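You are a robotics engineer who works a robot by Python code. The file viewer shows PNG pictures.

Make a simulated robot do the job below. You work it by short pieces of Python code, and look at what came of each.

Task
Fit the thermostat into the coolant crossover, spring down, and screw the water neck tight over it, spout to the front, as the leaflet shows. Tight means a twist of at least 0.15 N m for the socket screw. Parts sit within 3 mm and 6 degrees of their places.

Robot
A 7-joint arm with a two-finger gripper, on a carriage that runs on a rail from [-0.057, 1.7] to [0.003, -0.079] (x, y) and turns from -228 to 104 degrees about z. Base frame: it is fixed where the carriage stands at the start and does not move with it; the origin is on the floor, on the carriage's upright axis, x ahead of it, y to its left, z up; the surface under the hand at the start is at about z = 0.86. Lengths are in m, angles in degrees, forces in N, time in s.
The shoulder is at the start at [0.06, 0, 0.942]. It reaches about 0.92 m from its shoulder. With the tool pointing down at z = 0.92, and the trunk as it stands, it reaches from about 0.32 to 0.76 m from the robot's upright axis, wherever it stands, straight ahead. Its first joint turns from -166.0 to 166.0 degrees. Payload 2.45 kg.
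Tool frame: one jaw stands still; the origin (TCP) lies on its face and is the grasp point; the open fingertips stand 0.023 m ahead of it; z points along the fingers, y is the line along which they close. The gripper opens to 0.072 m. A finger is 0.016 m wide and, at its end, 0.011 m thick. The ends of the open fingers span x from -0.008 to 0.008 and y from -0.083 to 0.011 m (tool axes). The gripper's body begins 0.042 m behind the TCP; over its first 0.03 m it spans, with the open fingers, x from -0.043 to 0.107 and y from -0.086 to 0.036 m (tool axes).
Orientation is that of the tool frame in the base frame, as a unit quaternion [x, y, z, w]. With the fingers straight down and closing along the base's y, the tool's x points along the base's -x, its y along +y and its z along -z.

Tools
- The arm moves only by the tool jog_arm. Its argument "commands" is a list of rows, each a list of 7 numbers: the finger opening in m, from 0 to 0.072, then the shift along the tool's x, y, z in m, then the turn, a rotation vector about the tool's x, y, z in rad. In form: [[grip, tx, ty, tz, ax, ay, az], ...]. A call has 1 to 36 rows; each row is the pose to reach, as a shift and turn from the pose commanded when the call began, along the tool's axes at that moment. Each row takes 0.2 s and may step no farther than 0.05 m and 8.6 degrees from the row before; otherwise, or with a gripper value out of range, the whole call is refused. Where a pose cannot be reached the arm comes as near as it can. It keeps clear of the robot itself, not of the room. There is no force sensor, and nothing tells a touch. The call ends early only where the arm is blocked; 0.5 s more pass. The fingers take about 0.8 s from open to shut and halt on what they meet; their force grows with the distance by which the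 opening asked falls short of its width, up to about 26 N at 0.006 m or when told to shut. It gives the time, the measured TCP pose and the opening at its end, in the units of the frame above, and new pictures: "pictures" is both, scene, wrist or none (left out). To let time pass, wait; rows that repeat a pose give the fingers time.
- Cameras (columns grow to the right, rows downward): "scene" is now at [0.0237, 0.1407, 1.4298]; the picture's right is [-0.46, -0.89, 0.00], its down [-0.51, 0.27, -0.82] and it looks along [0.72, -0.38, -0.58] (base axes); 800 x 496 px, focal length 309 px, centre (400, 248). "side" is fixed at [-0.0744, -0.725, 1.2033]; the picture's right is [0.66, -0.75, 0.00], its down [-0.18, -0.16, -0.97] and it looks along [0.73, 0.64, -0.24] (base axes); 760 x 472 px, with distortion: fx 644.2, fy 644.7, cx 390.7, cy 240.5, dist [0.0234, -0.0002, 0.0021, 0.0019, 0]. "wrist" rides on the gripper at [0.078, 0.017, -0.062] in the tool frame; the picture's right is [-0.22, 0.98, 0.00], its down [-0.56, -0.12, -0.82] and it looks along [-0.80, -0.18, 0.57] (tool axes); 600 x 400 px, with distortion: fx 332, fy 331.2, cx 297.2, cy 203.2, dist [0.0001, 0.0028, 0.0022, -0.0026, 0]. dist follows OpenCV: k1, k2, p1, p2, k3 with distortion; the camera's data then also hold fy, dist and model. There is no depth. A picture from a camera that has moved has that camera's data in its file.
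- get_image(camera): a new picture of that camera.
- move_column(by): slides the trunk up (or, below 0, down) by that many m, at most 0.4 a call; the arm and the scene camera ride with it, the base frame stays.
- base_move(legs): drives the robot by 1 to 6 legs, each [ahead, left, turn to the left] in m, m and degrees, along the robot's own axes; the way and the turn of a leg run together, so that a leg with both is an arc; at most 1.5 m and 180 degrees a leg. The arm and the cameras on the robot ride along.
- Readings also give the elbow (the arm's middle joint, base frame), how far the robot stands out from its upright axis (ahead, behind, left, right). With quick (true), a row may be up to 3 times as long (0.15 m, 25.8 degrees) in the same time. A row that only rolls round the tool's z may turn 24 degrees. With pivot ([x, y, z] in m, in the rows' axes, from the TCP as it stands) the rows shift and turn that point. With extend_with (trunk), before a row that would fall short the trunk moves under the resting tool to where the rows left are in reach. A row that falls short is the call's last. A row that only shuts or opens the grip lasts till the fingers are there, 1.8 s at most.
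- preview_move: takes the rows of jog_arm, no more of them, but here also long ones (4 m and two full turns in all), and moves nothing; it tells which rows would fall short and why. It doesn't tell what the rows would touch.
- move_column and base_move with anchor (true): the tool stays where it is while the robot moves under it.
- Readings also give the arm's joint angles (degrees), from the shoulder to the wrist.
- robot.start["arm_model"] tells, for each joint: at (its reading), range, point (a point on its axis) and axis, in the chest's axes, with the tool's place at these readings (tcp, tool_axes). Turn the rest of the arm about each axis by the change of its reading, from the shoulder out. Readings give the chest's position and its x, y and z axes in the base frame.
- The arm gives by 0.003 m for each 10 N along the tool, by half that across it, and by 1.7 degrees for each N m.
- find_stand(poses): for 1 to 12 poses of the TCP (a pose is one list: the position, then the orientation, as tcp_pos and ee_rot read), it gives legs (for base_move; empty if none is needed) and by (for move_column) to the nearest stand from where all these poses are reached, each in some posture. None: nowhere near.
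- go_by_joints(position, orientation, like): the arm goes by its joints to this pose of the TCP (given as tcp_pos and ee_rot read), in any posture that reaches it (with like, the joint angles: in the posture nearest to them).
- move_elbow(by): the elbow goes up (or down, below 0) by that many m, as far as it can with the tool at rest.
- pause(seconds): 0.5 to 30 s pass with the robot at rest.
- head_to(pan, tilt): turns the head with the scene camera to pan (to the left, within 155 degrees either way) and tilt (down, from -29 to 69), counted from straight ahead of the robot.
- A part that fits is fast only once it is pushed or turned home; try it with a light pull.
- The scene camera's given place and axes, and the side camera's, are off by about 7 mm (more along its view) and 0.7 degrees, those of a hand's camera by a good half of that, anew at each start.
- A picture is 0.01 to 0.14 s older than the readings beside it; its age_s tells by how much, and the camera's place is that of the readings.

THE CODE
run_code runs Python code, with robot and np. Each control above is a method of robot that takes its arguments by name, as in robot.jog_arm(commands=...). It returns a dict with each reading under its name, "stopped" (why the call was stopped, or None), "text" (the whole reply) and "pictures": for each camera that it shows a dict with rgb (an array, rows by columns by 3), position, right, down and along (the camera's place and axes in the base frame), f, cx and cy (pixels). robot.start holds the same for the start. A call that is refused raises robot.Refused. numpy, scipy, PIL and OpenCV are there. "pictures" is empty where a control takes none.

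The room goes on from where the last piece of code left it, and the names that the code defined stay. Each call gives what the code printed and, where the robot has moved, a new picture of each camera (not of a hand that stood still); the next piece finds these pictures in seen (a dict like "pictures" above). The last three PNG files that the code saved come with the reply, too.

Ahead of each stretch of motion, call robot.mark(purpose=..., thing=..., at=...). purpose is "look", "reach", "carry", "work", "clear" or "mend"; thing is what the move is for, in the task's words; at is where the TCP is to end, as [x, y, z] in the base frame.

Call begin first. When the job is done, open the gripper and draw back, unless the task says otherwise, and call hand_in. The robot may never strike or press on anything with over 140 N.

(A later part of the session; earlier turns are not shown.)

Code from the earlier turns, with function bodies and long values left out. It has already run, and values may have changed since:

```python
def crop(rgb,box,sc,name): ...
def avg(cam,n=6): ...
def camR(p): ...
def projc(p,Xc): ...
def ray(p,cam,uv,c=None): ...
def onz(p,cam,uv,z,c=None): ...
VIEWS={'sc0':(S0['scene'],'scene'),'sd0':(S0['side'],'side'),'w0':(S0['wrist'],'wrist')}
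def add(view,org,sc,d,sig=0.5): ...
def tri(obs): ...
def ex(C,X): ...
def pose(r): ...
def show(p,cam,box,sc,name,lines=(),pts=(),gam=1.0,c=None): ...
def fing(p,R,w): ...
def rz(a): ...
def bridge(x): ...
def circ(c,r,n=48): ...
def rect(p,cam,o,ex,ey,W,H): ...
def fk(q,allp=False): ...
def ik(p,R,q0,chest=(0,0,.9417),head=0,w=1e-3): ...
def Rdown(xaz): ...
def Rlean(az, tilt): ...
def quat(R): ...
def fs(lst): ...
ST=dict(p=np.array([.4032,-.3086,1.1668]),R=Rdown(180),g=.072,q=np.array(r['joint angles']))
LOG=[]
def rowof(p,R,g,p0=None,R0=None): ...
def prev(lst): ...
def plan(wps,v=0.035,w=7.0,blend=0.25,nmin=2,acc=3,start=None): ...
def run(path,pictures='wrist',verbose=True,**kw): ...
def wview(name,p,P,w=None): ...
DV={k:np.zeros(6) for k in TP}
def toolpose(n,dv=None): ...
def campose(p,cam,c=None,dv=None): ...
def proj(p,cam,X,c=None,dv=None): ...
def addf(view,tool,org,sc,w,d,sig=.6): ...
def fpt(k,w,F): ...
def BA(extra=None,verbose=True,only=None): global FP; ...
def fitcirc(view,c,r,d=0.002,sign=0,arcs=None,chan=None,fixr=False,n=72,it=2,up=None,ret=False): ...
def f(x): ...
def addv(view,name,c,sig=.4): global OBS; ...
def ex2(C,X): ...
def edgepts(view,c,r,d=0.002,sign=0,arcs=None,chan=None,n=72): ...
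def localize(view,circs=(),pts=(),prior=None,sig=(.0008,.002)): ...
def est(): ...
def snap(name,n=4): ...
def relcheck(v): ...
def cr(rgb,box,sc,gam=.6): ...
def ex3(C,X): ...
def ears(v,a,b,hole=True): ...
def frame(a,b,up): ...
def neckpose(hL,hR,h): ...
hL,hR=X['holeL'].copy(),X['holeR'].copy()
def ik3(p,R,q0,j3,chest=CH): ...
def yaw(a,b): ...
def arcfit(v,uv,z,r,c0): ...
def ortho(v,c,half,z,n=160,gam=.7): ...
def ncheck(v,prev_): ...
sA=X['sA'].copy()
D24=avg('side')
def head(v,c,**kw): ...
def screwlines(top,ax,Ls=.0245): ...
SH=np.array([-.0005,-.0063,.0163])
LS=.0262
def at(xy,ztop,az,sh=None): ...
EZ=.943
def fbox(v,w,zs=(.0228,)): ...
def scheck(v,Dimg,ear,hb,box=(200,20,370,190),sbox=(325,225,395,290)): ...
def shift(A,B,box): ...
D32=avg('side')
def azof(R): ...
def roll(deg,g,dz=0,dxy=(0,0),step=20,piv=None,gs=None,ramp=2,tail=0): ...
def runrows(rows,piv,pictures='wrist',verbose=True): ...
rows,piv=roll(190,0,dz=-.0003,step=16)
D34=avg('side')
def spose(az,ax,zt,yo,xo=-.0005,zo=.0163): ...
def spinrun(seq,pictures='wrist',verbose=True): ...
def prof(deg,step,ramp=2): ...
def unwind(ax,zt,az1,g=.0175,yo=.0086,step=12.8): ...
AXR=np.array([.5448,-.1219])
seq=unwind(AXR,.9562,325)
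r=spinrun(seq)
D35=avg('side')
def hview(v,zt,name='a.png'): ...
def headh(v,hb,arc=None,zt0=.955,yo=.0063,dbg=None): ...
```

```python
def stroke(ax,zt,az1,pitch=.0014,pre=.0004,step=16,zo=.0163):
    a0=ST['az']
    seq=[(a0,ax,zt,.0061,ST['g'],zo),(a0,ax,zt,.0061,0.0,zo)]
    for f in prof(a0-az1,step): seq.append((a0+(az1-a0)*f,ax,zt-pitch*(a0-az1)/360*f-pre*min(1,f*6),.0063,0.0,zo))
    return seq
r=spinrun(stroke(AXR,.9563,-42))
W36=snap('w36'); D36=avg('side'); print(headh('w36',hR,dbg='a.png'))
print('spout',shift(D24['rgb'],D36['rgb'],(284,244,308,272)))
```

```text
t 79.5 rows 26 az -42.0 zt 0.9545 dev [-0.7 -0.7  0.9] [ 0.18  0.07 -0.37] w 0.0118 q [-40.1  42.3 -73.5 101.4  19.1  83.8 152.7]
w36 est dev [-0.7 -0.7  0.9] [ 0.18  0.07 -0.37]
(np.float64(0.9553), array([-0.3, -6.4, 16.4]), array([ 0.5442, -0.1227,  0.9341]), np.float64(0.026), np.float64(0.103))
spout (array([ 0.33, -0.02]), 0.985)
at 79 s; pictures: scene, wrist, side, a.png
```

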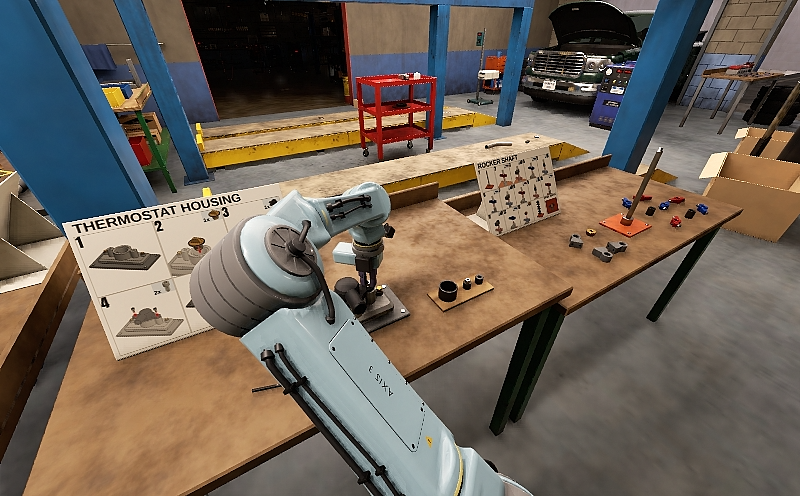

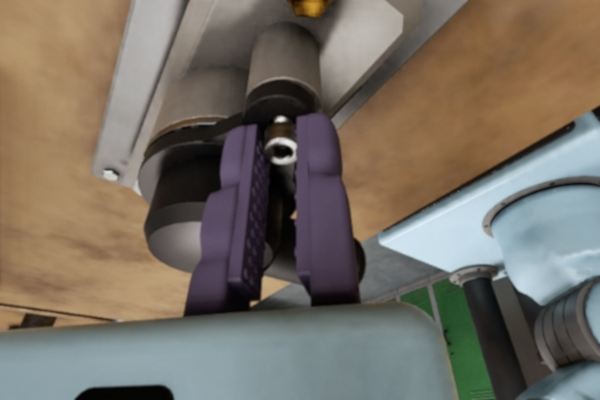

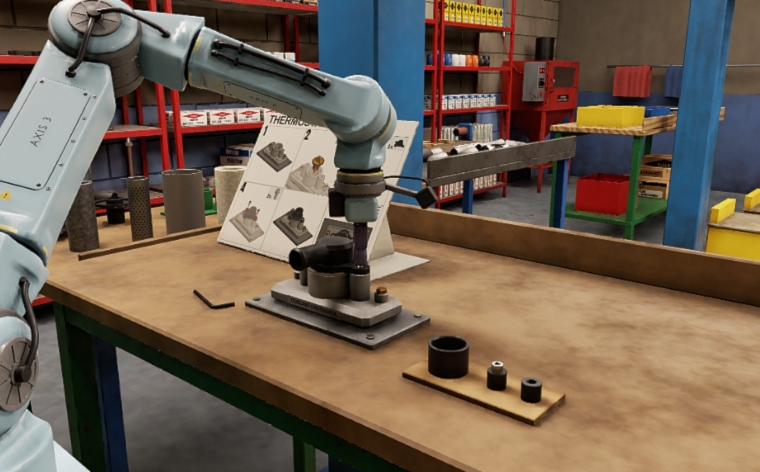

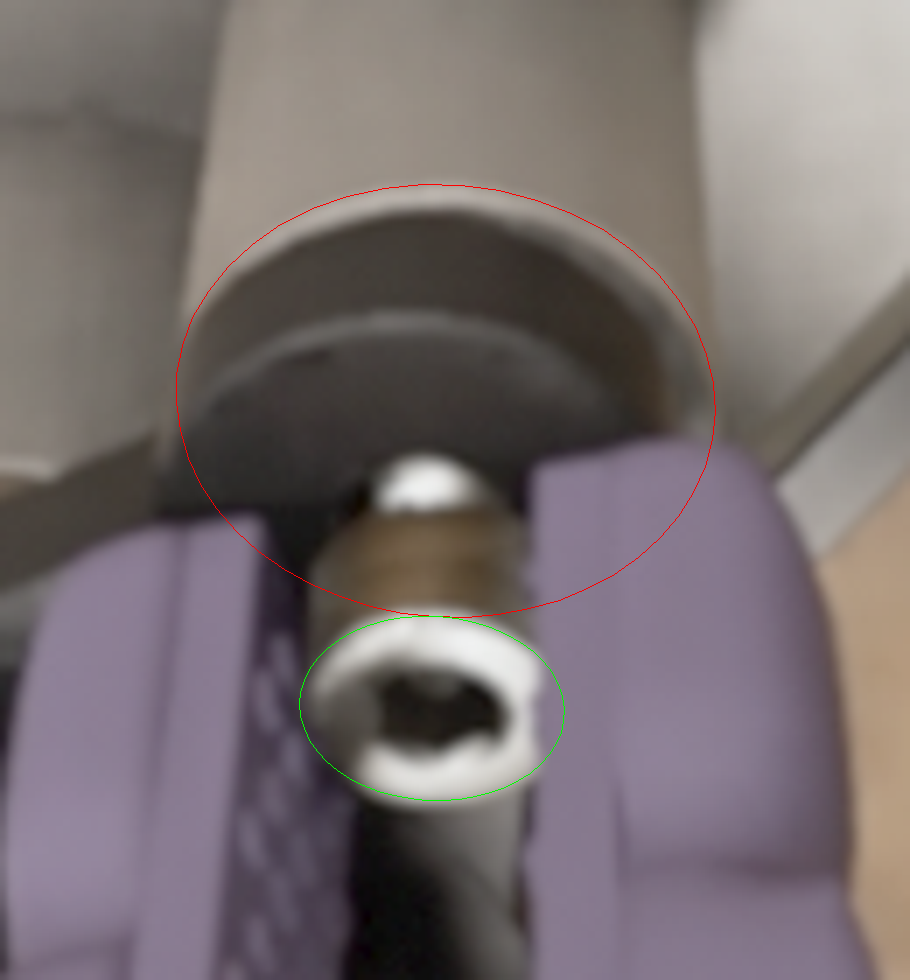

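```python
robot.mark(purpose="clear",thing="socket screw",at=[0.541,-0.13,0.99])
a0=ST['az']
r=spinrun([(a0,AXR,.9553,.0063,0.),(a0,AXR,.9553,.0063,.02),(a0,AXR,.9558,.009,.02),(a0,AXR,.961,.0095,.02)],pictures='none',verbose=False)
AZA=125; Rs=Rdown(AZA); hov=sA+[0,0,.023+.008]+Rs[:,1]*.0095
robot.mark(purpose="reach",thing="socket screw",at=[float(v) for v in sA+[0,0,.0163]+Rs[:,1]*.0063])
p=ST['p']
path=plan([(p+[0,-.002,.016],ST['R'],.022,.012),(np.array([.53,-.19,1.0]),Rdown(10),.022),(np.array([.51,-.30,.985]),Rdown(75),.022),(hov+[0,.006,.025],Rdown(120),.022),(hov,Rs,.022,.012)],blend=.45,w=8.2)
print(len(path))
r=run(path)
W37=snap('w37'); D37=avg('side')
fA,tA=head('w37',sA); print(fA,tA)
show(*VIEWS['w37'],(190,10,370,170),7,'b.png',[circ(fA[0],fA[1]),circ(sA,.0063)],gam=.7)
show(D37,'side',(320,230,400,300),14,'c.png',gam=.6)
```

```text
26
t 86.5 rows 26 cmd [ 0.5008 -0.3767  0.9272] err mm [ 0.6  0.2 -0.5] deg [-0.05  0.15 -0.18] w 0.022 q [ 19.8  33.6 -21.9  93.7  -3.4  65.3  -9.1]
   cam err mm [ 1.9 -0.1 -0.5] deg [ 0.12  0.13 -0.16]
w37 est dev [ 1.2  0.4 -0.8] [ 0.04  0.16 -0.19]
(array([ 0.493 , -0.3807,  0.8962]), np.float64(0.006385845297937478), np.float64(0.072), 71) [ 0.0015 -0.0099  0.0302]
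at 86 s; pictures: scene, wrist, side, b.png, c.png
```

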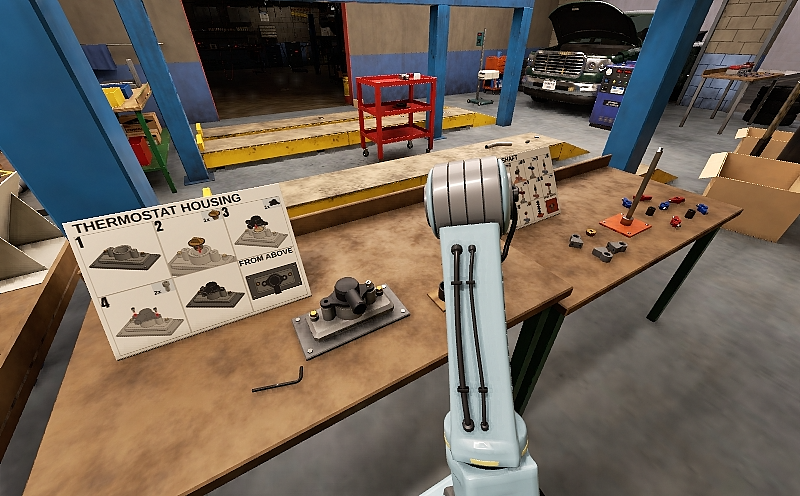

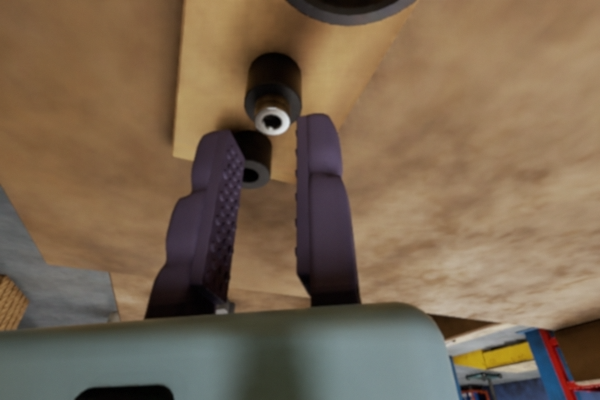

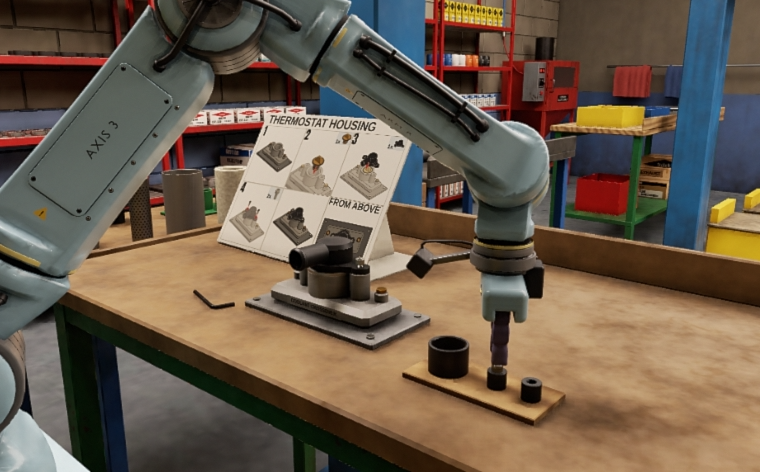

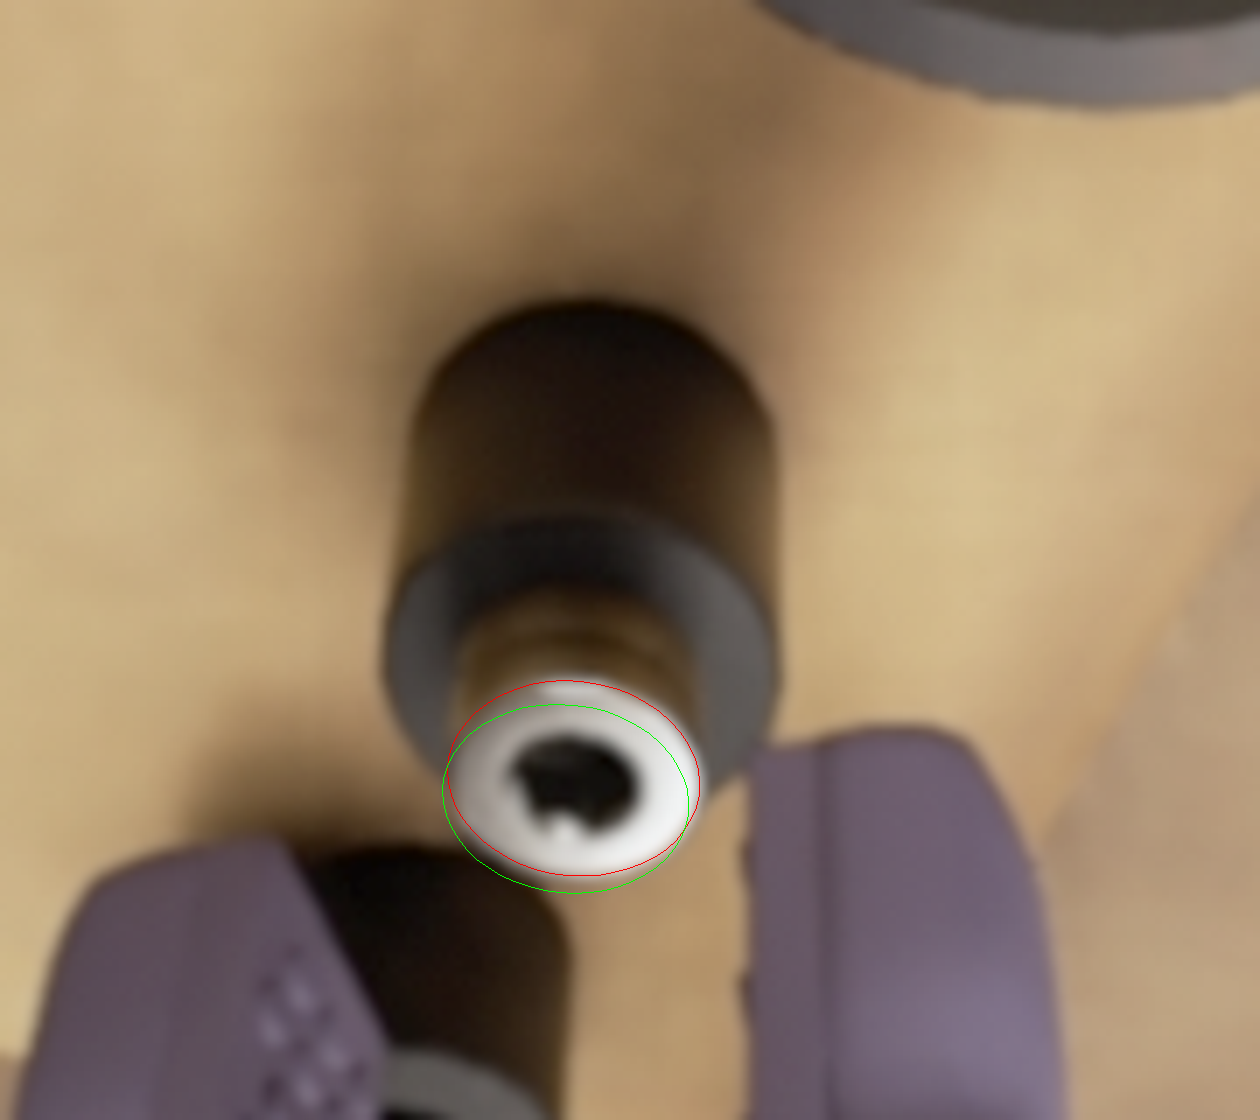

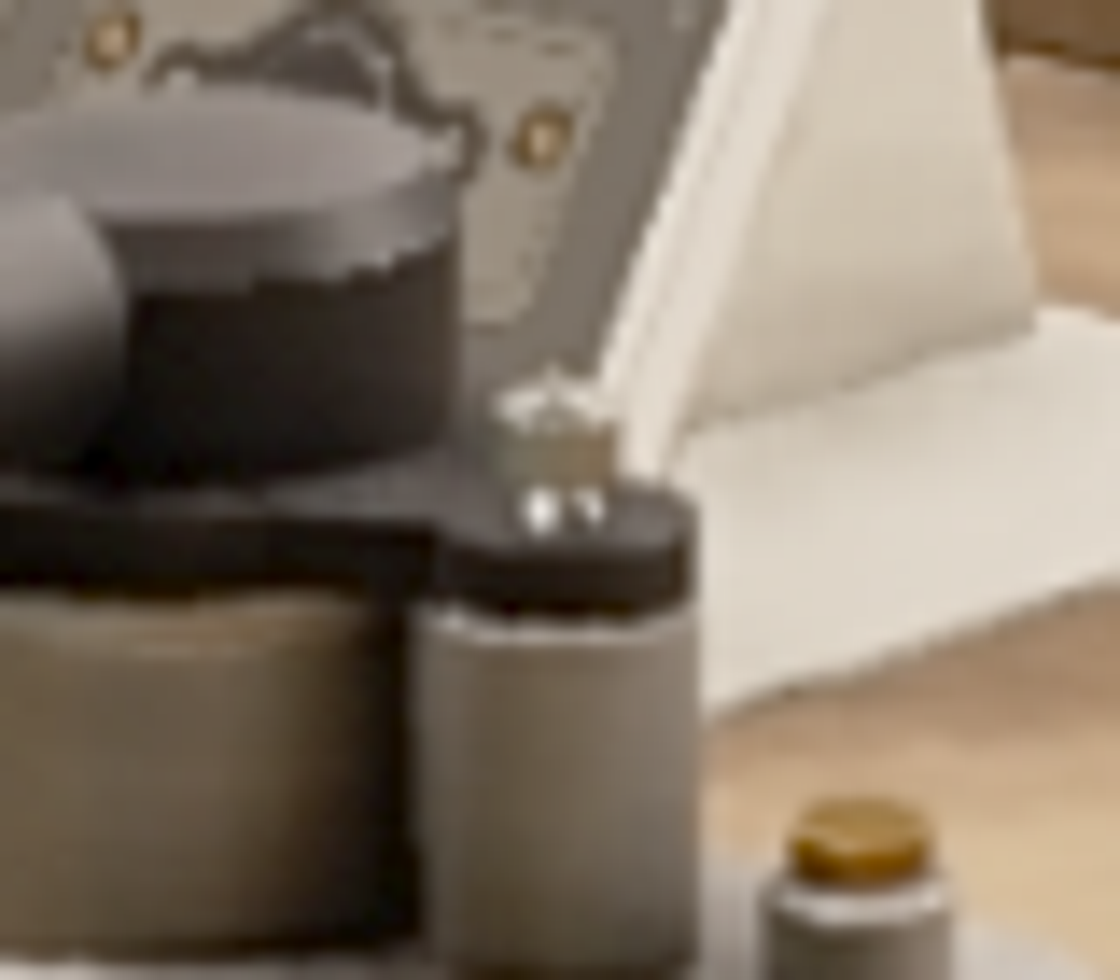

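```python
p=ST['p']+Rs@[.0011,-.0028,.0138]
r=run(plan([(ST['p']+Rs@[.0011,-.001,.010],Rs,.022,.005),(p,Rs,.022,.003)],acc=2))
W38=snap('w38'); fA,tA=head('w38',fA[0],arcs=[(60,280)]); print(fA,tA)
d=np.clip(np.array([tA[0]*.6,(tA[1]+.0066)*.8,(tA[2]-.0163)*.5]),-.0015,.0015); print(d)
p=p+Rs@d
r=run([(p,Rs,.018),(p,Rs,0.0)])
W39=snap('w39'); tp,tR=toolpose('w39'); fB,tB=head('w39',tp+tR@SH,arcs=[(70,180),(250,340)]); print(fB,tB)
show(*VIEWS['w39'],(210,60,350,190),7,'a.png',screwlines(tp+tR@SH,tR[:,2],.0235),gam=.7)
robot.mark(purpose="carry",thing="socket screw",at=[0.536,-0.015,0.975])
r=run(plan([(p+[0,0,.03],Rs,0,.007)],acc=2))
W40=snap('w40'); D40=avg('side'); tp,tR=toolpose('w40')
show(*VIEWS['w40'],(210,60,350,190),7,'b.png',screwlines(tp+tR@SH,tR[:,2],.0235),gam=.7)
show(D40,'side',(470,310,530,380),15,'c.png',screwlines(tp+tR@SH,tR[:,2],.0235)+fbox('w40',.012),gam=.7)
```

```text
t 87.8 rows 5 cmd [ 0.4979 -0.3774  0.9134] err mm [ 0.9 -0.7 -0.9] deg [-0.05  0.15 -0.18] w 0.022 q [ 20.1  34.2 -21.6  95.1  -2.2  62.8  -9. ]
   cam err mm [-0.6 -0.8  0.8] deg [ 0.05  0.09 -0.22]
w38 est dev [ 0.6 -0.  -0. ] [-0.    0.12 -0.17]
(array([ 0.4932, -0.3817,  0.8962]), np.float64(0.006437978375686918), np.float64(0.14), 43) [-0.0004 -0.0068  0.0172]
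[-0.0003 -0.0001  0.0004]
t 88.6 rows 2 cmd [ 0.4979 -0.3777  0.9129] err mm [-0.2 -2.3 -0.3] deg [-0.05  0.15 -0.18] w 0.0117 q [ 20.3  34.3 -21.6  95.   -2.1  62.8  -9.1]
   cam err mm [-0.  -1.6  0.3] deg [ 0.06  0.07 -0.17]
w39 est dev [ 0.3 -1.2 -0. ] [ 0.01  0.1  -0.2 ]
(array([ 0.4939, -0.3818,  0.8966]), np.float64(0.006077019005168742), np.float64(0.191), 40) [ 0.0001 -0.0052  0.0163]
t 90.2 rows 6 cmd [ 0.4979 -0.3777  0.9429] err mm [ 0.4 -0.9 -0.5] deg [-0.05  0.15 -0.18] w 0.0117 q [ 19.8  32.1 -22.2  93.2  -4.8  67.5  -9.6]
   cam err mm [-0.8 -0.1 -1.4] deg [-0.01  0.22 -0.2 ]
w40 est dev [-0.1  0.2 -0.9] [-0.02  0.17 -0.2 ]
at 90 s; pictures: scene, wrist, side, a.png, b.png, c.png
```

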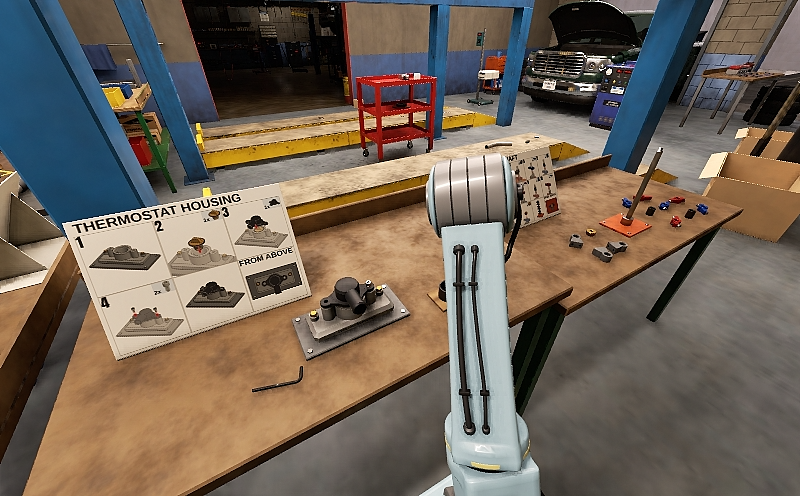

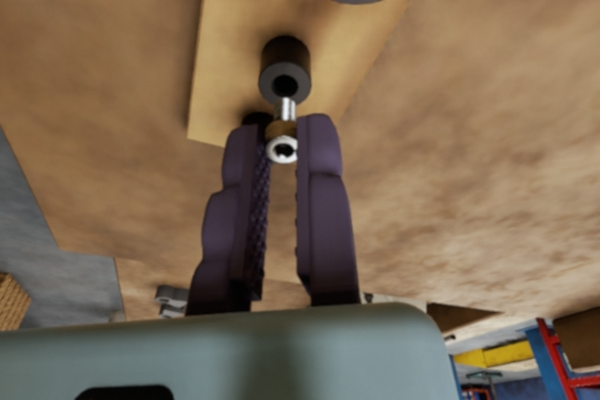

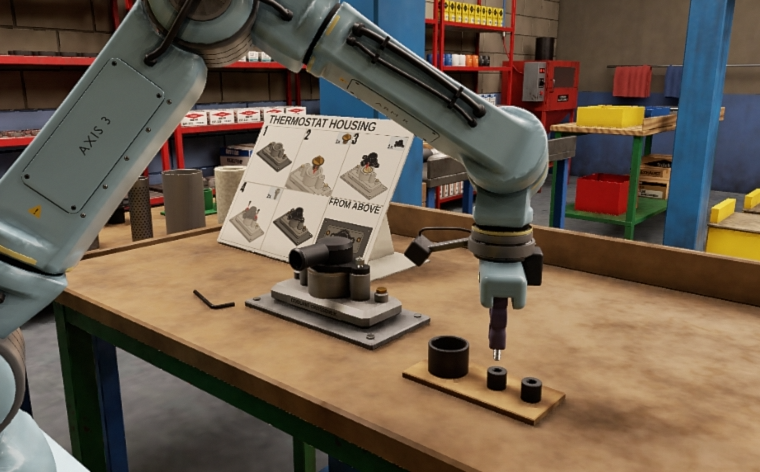

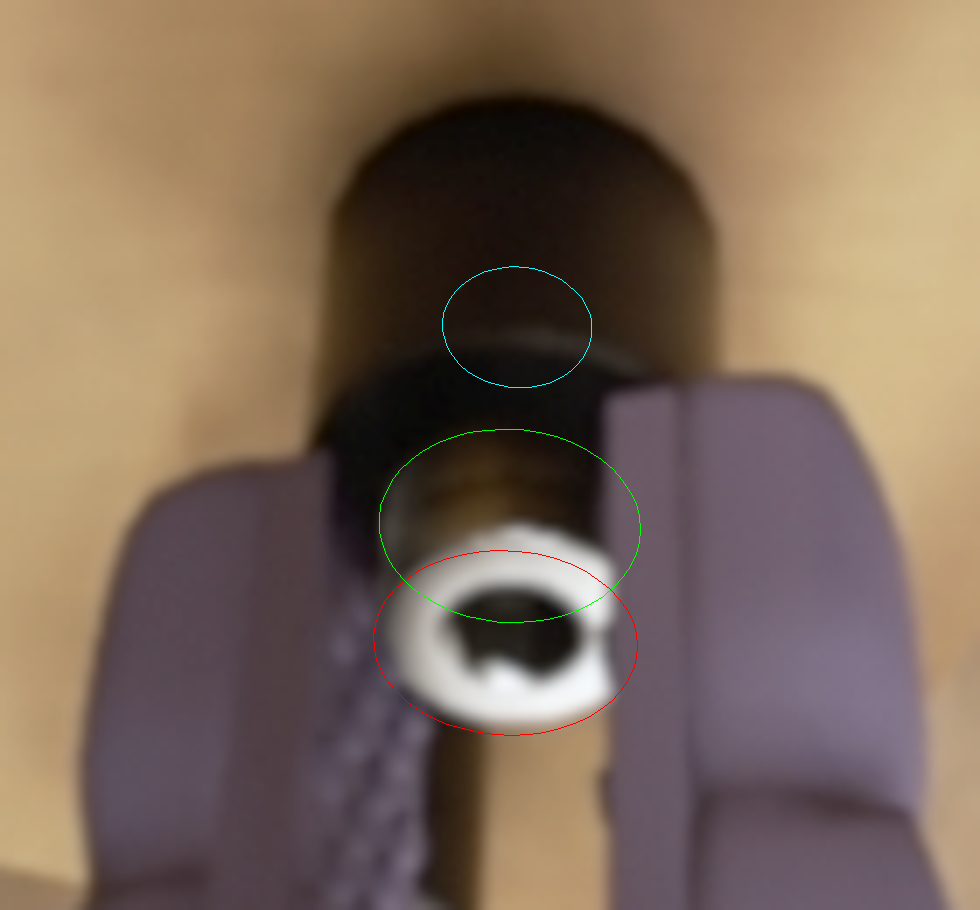

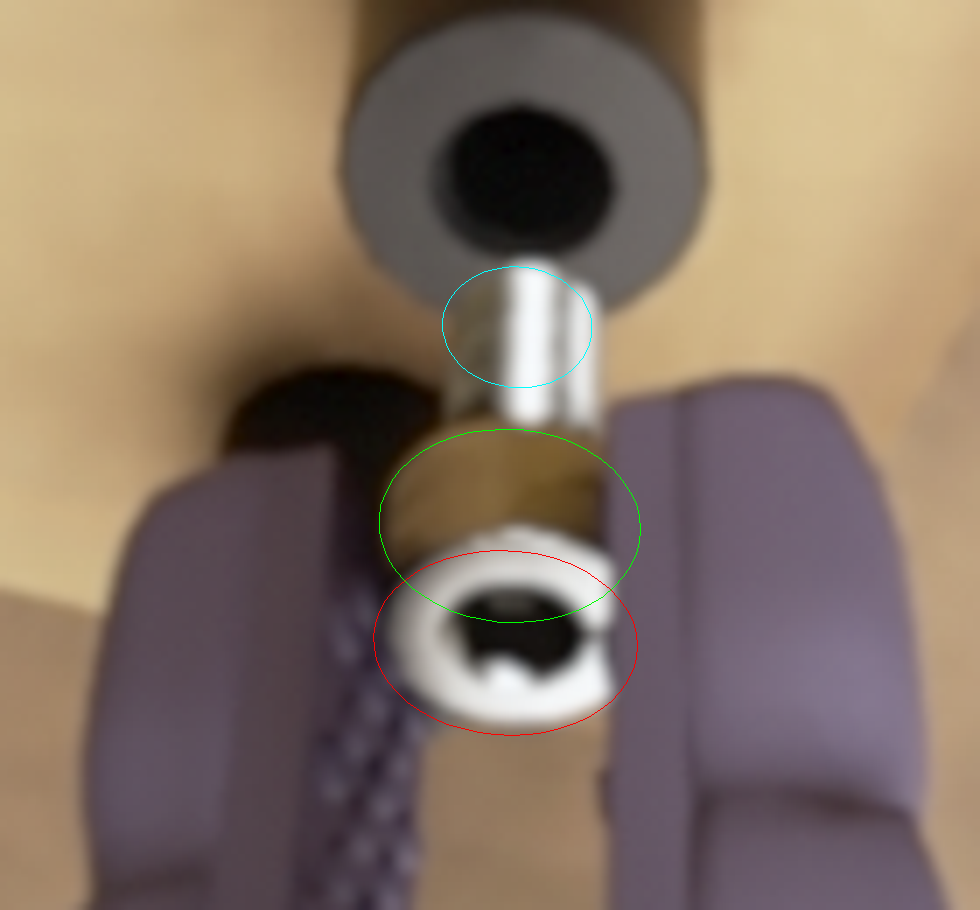

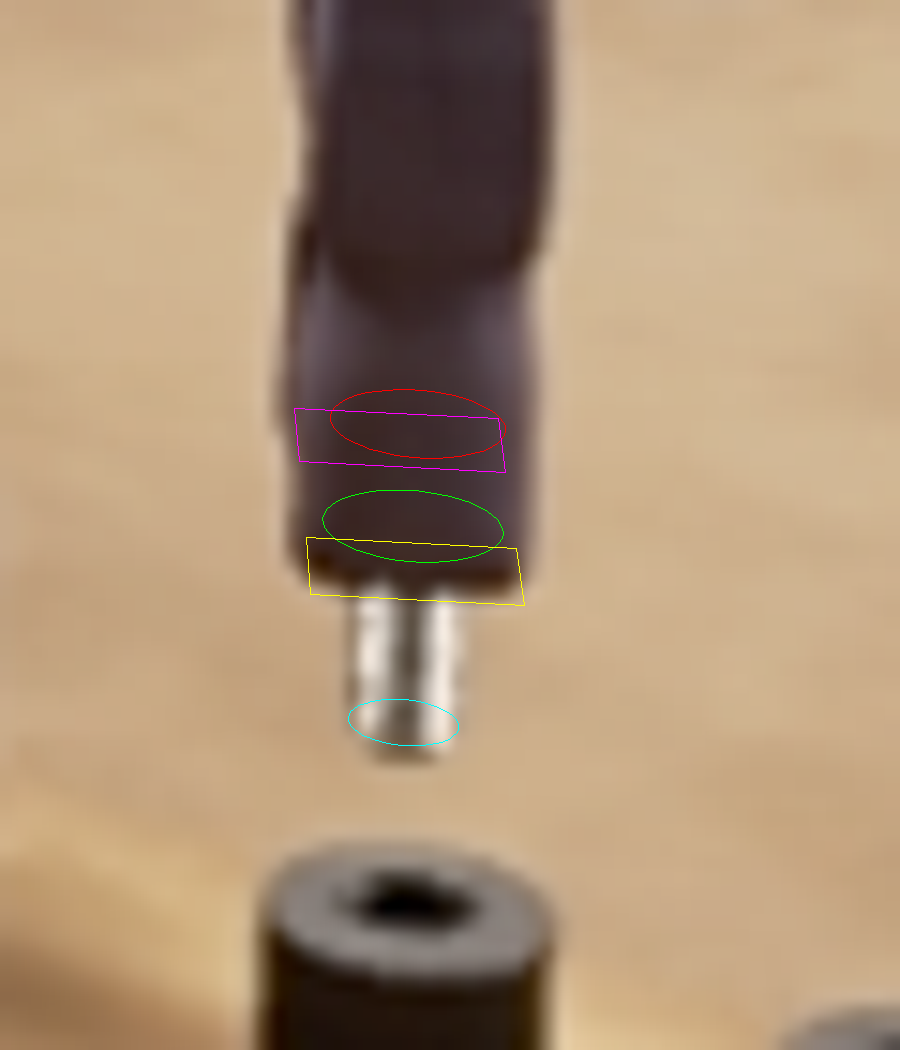

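```python
SH=np.array([-.0005,-.0059,.0171])
earL=hL[:2]+[.0008,.0014]
a1=at([.497,-.34],.985,135); a2=at([.525,-.15],1.018,190); a3=at(earL+[-.002,-.008],1.015,226); a4=at(earL,.943+.003+LS,232)
path=plan([(*a1,0),(*a2,0),(*a3,0),(*a4,0,.012)],blend=.35,w=8.2)
print(len(path),[np.round(a_[0]+a_[1]@SH-[0,0,LS],3).tolist() for a_ in path[8:]])
r=run(path); ST['az']=232.
W41=snap('w41',8); D41=avg('side')
scheck('w41',D41,earL,hL,sbox=(275,220,345,285))
```

```text
19 [[0.521, -0.175, 0.987], [0.525, -0.147, 0.99], [0.529, -0.119, 0.991], [0.532, -0.091, 0.99], [0.536, -0.063, 0.99], [0.539, -0.038, 0.987], [0.54, -0.025, 0.98], [0.541, -0.021, 0.969], [0.542, -0.019, 0.958], [0.542, -0.018, 0.95], [0.542, -0.017, 0.946]]
t 94.4 rows 19 cmd [ 0.5371 -0.0136  0.9893] err mm [0.3 0.8 1. ] deg [-0.1  -0.05 -0.15] w 0.0117 q [ -2.5  21.3   6.5 100.2 -21.9  69.  -60.8]
   cam err mm [0.2 1.7 0.6] deg [-0.07  0.1  -0.14]
w41 est dev [-0.1  1.3  0.3] [-0.11  0.04 -0.13]
top [ 0.542  -0.0155  0.9725]
at 94 s; pictures: scene, wrist, side, a.png, c.png
```

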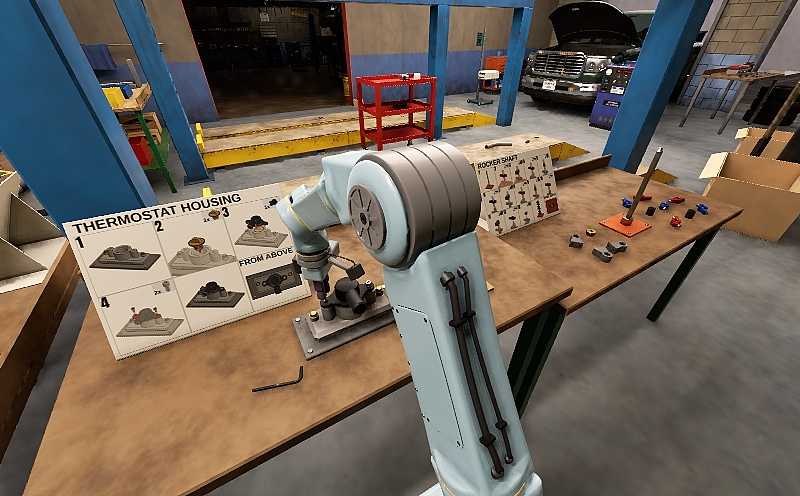

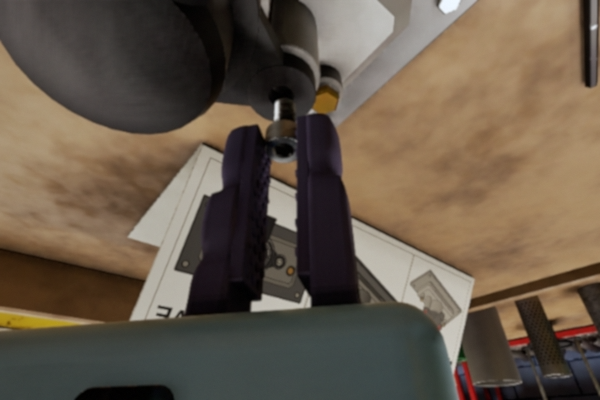

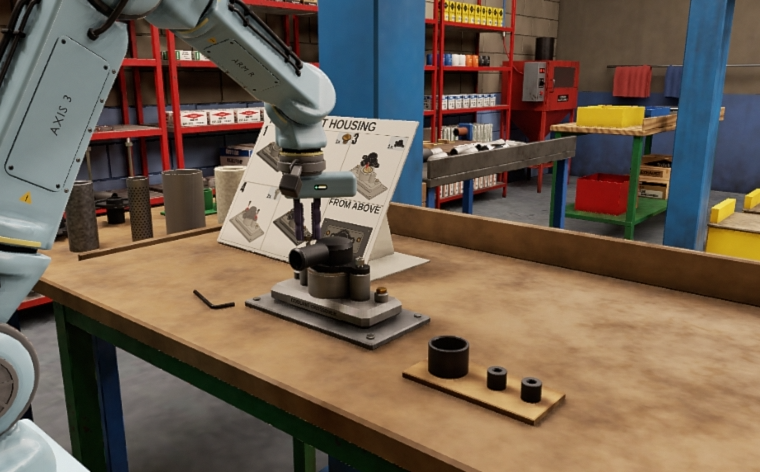

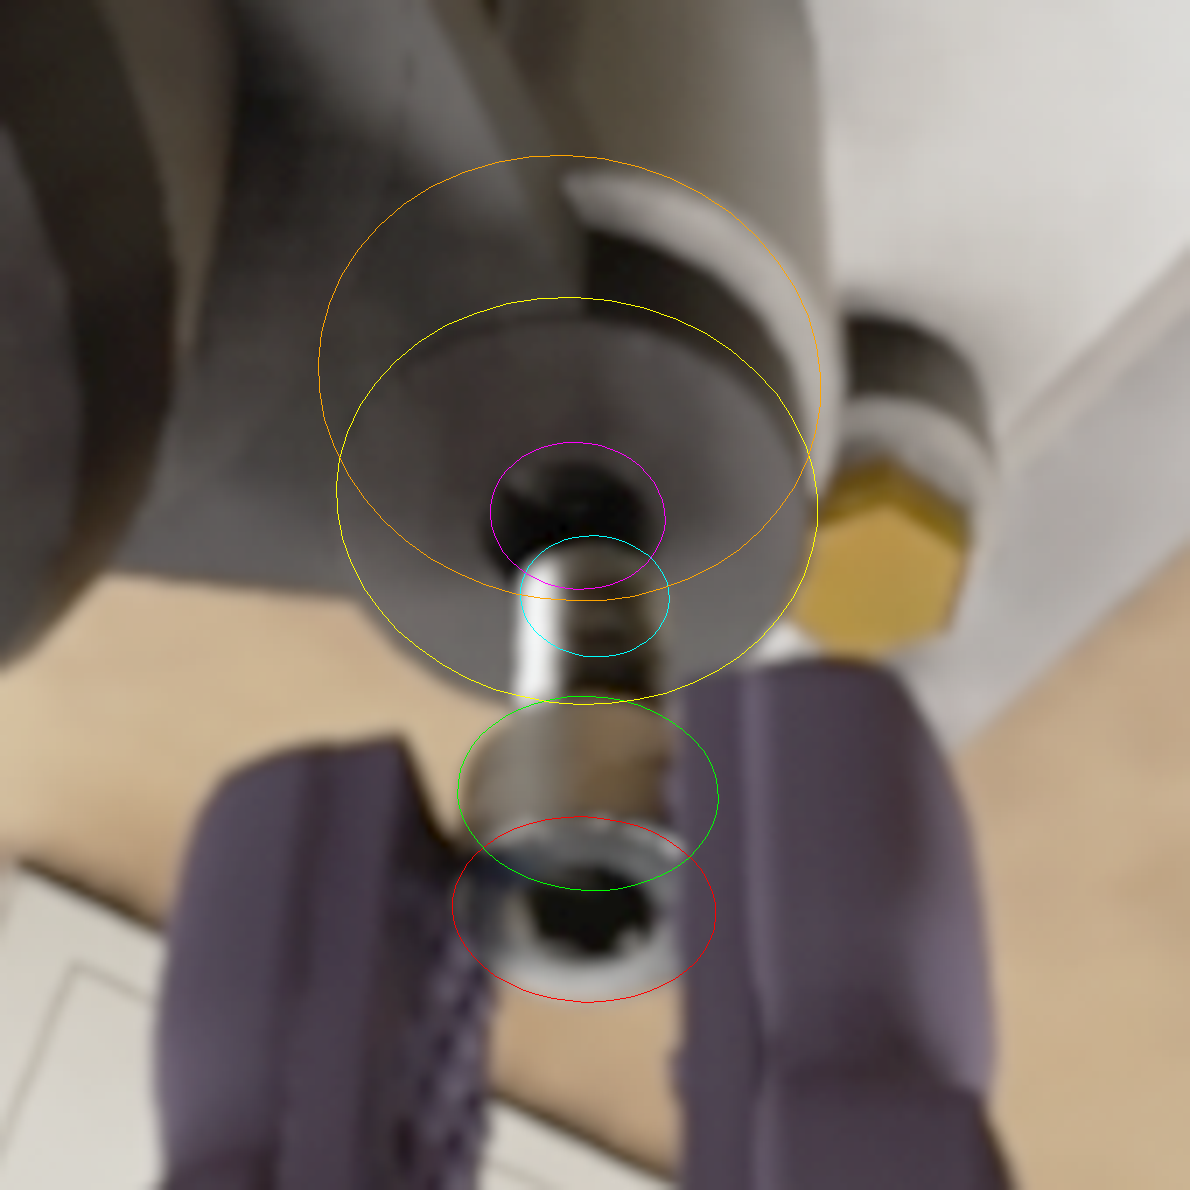

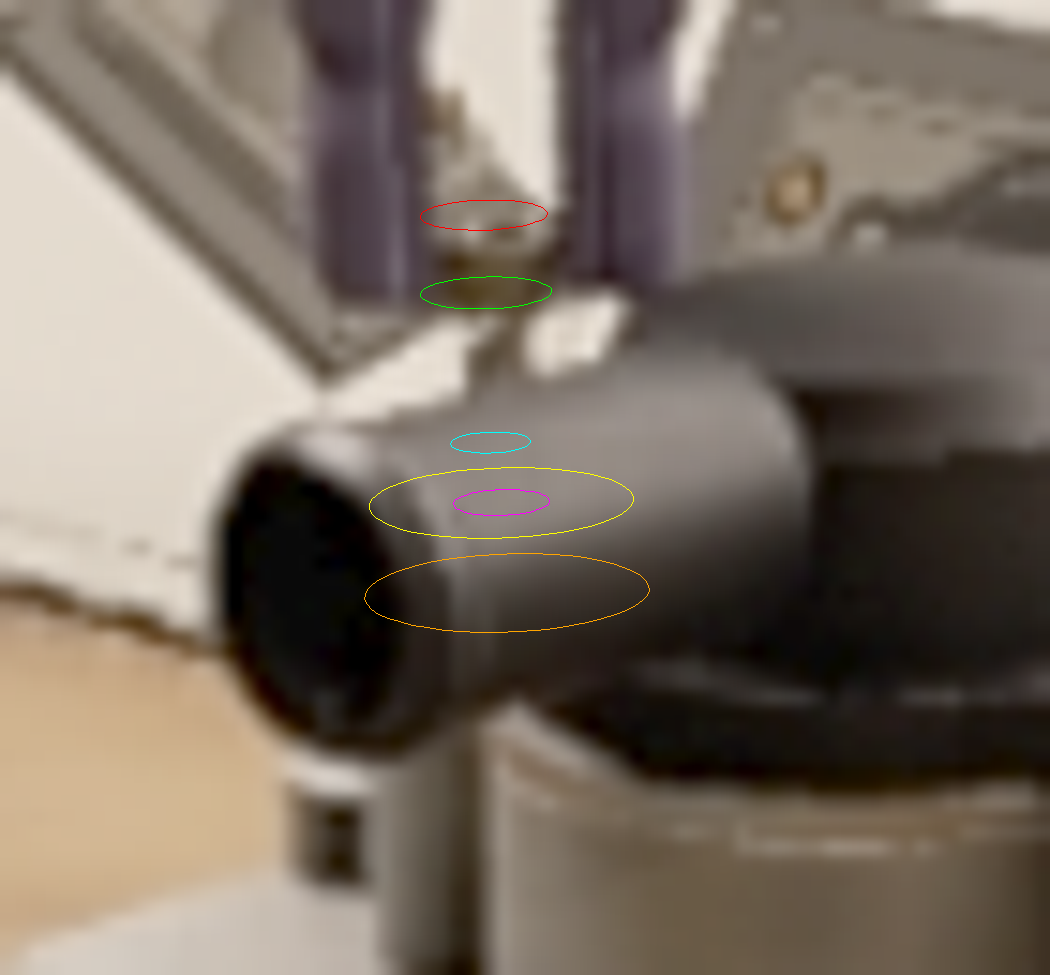

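```python
DV['w41']=np.array([0,0,-.0009,0,0,0])
tp,tR=toolpose('w41'); top=tp+tR@SH
fh=fitcirc('w41',np.r_[earL,EZ]+tR@[-.0005,-.0005,0],.0048,d=.001,sign=1,arcs=[(130,340)],fixr=True)
fe=fitcirc('w41',np.r_[earL,EZ]+tR@[-.0005,-.0005,0],.013,d=.001,arcs=[(140,300),(340,365)])
fb=fitcirc('w41',hL+tR@[-.0005,.001,0],.0142,d=.0009,sign=-1,arcs=[(172,222)],fixr=True)
print(top,fh,fe,fb)
print('to ear',tR.T@(fh[0]-top),'to boss',tR.T@(fb[0]-top))
L=screwlines(top,tR[:,2],.0235)+[circ(fh[0],.0048),circ(fh[0],.013),circ(fb[0],.0142)]
show(*VIEWS['w41'],(230,20,350,140),10,'a.png',L,gam=.45)
show(D41,'side',(285,215,330,255),24,'c.png',L[:3]+fbox('w41',.012),gam=.7)
```

```text
[ 0.542  -0.0155  0.9716] (array([ 0.5428, -0.0168,  0.943 ]), np.float64(0.004800051979671692), np.float64(0.047), 39) (array([ 0.5428, -0.0165,  0.943 ]), np.float64(0.013128698882494622), np.float64(0.101), 36) (array([ 0.5409, -0.0168,  0.9341]), np.float64(0.014199999578138098), np.float64(0.033), 10)
to ear [ 0.0004 -0.0014  0.0286] to boss [0.0016 0.     0.0376]
at 94 s; pictures: a.png, c.png
```

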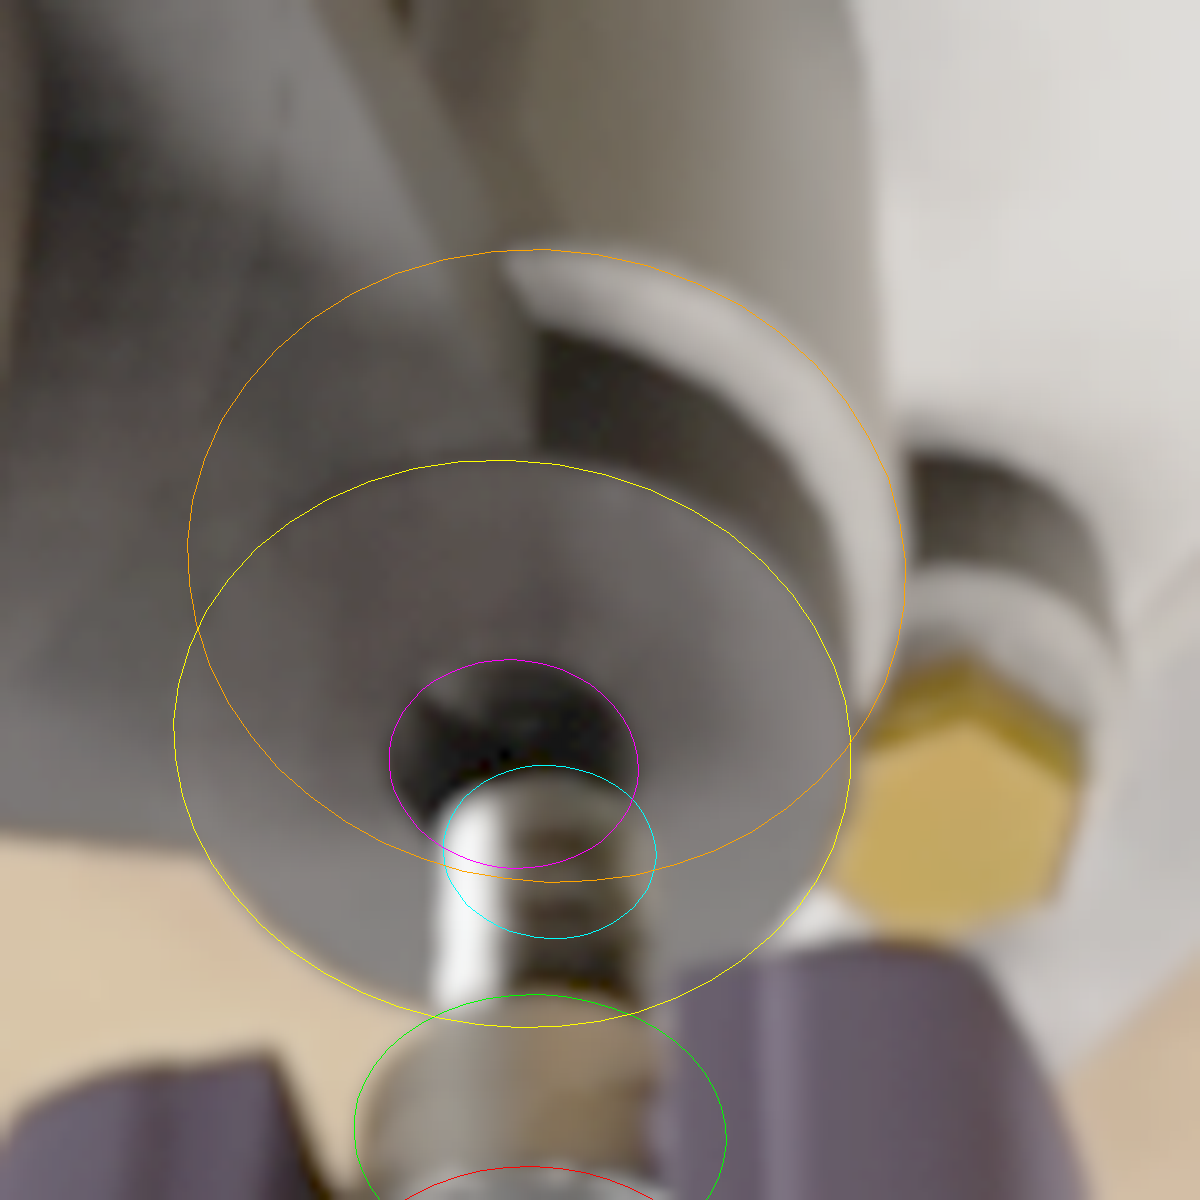

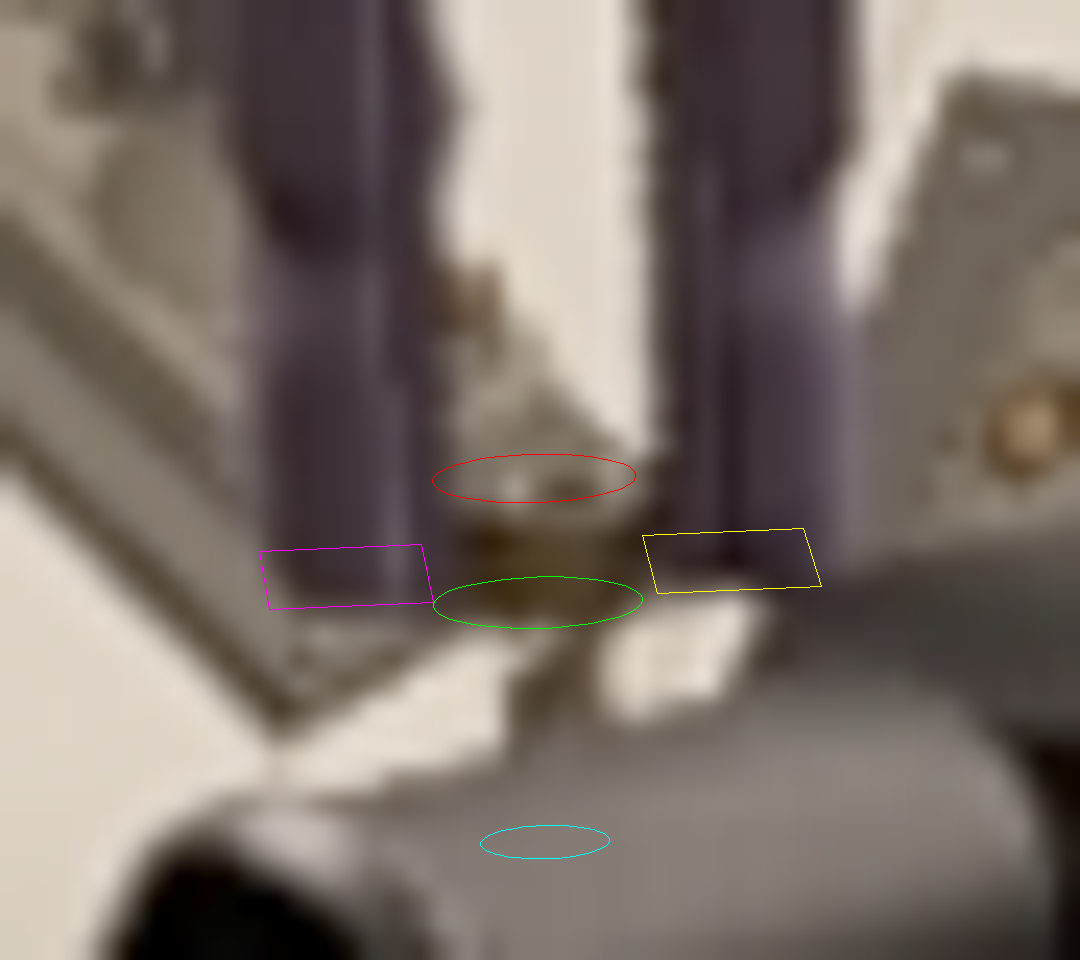

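```python
R=ST['R']; p=ST['p']+R@[.0007,-.0011,0]
r=run([(p+[0,0,-.0005],R,0),(p+[0,0,-.002],R,0),(p+[0,0,-.0045],R,0),(p+[0,0,-.0065],R,0)])
W42=snap('w42',6); D42=avg('side')
print('hand in side',shift(D41['rgb'],D42['rgb'],(280,150,350,195)))
def lcheck(v,dz=0):
    DV[v]=np.array([0,0,dz,0,0,0]); tp,tR=toolpose(v); top=tp+tR@SH
    c=np.r_[top[:2],hL[2]]+tR@[.0006,.0006,0]
    for d in (.002,.0009): fb=fitcirc(v,c,.0142,d=d,sign=-1,arcs=[(172,222)],fixr=True,it=1); c=fb[0]
    print('top',top,'boss',fb,'to boss',np.round(tR.T@(fb[0]-top)*1e3,1))
    L=screwlines(top,tR[:,2],.0235)+[circ(fb[0],.0142)]
    show(*VIEWS[v],(220,30,360,175),8,'a.png',L,gam=.45)
lcheck('w42')
```

```text
t 95.6 rows 4 cmd [ 0.5376 -0.0148  0.9828] err mm [ 0.6 -1.1 -0.8] deg [-0.1  -0.05 -0.15] w 0.0117 q [ -2.3  21.8   6.4 100.7 -21.5  67.8 -60.6]
   cam err mm [-0.2  0.4 -0.2] deg [-0.01  0.09 -0.29]
w42 est dev [ 0.1 -0.1 -0.6] [-0.08  0.04 -0.2 ]
hand in side (array([1.93, 4.38]), 0.984)
top [ 0.5426 -0.0181  0.9651] boss (array([ 0.5399, -0.0176,  0.9341]), np.float64(0.014199998841736445), np.float64(0.06), 10) to boss [ 1.2  2.5 31. ]
at 96 s; pictures: scene, wrist, side, a.png
```

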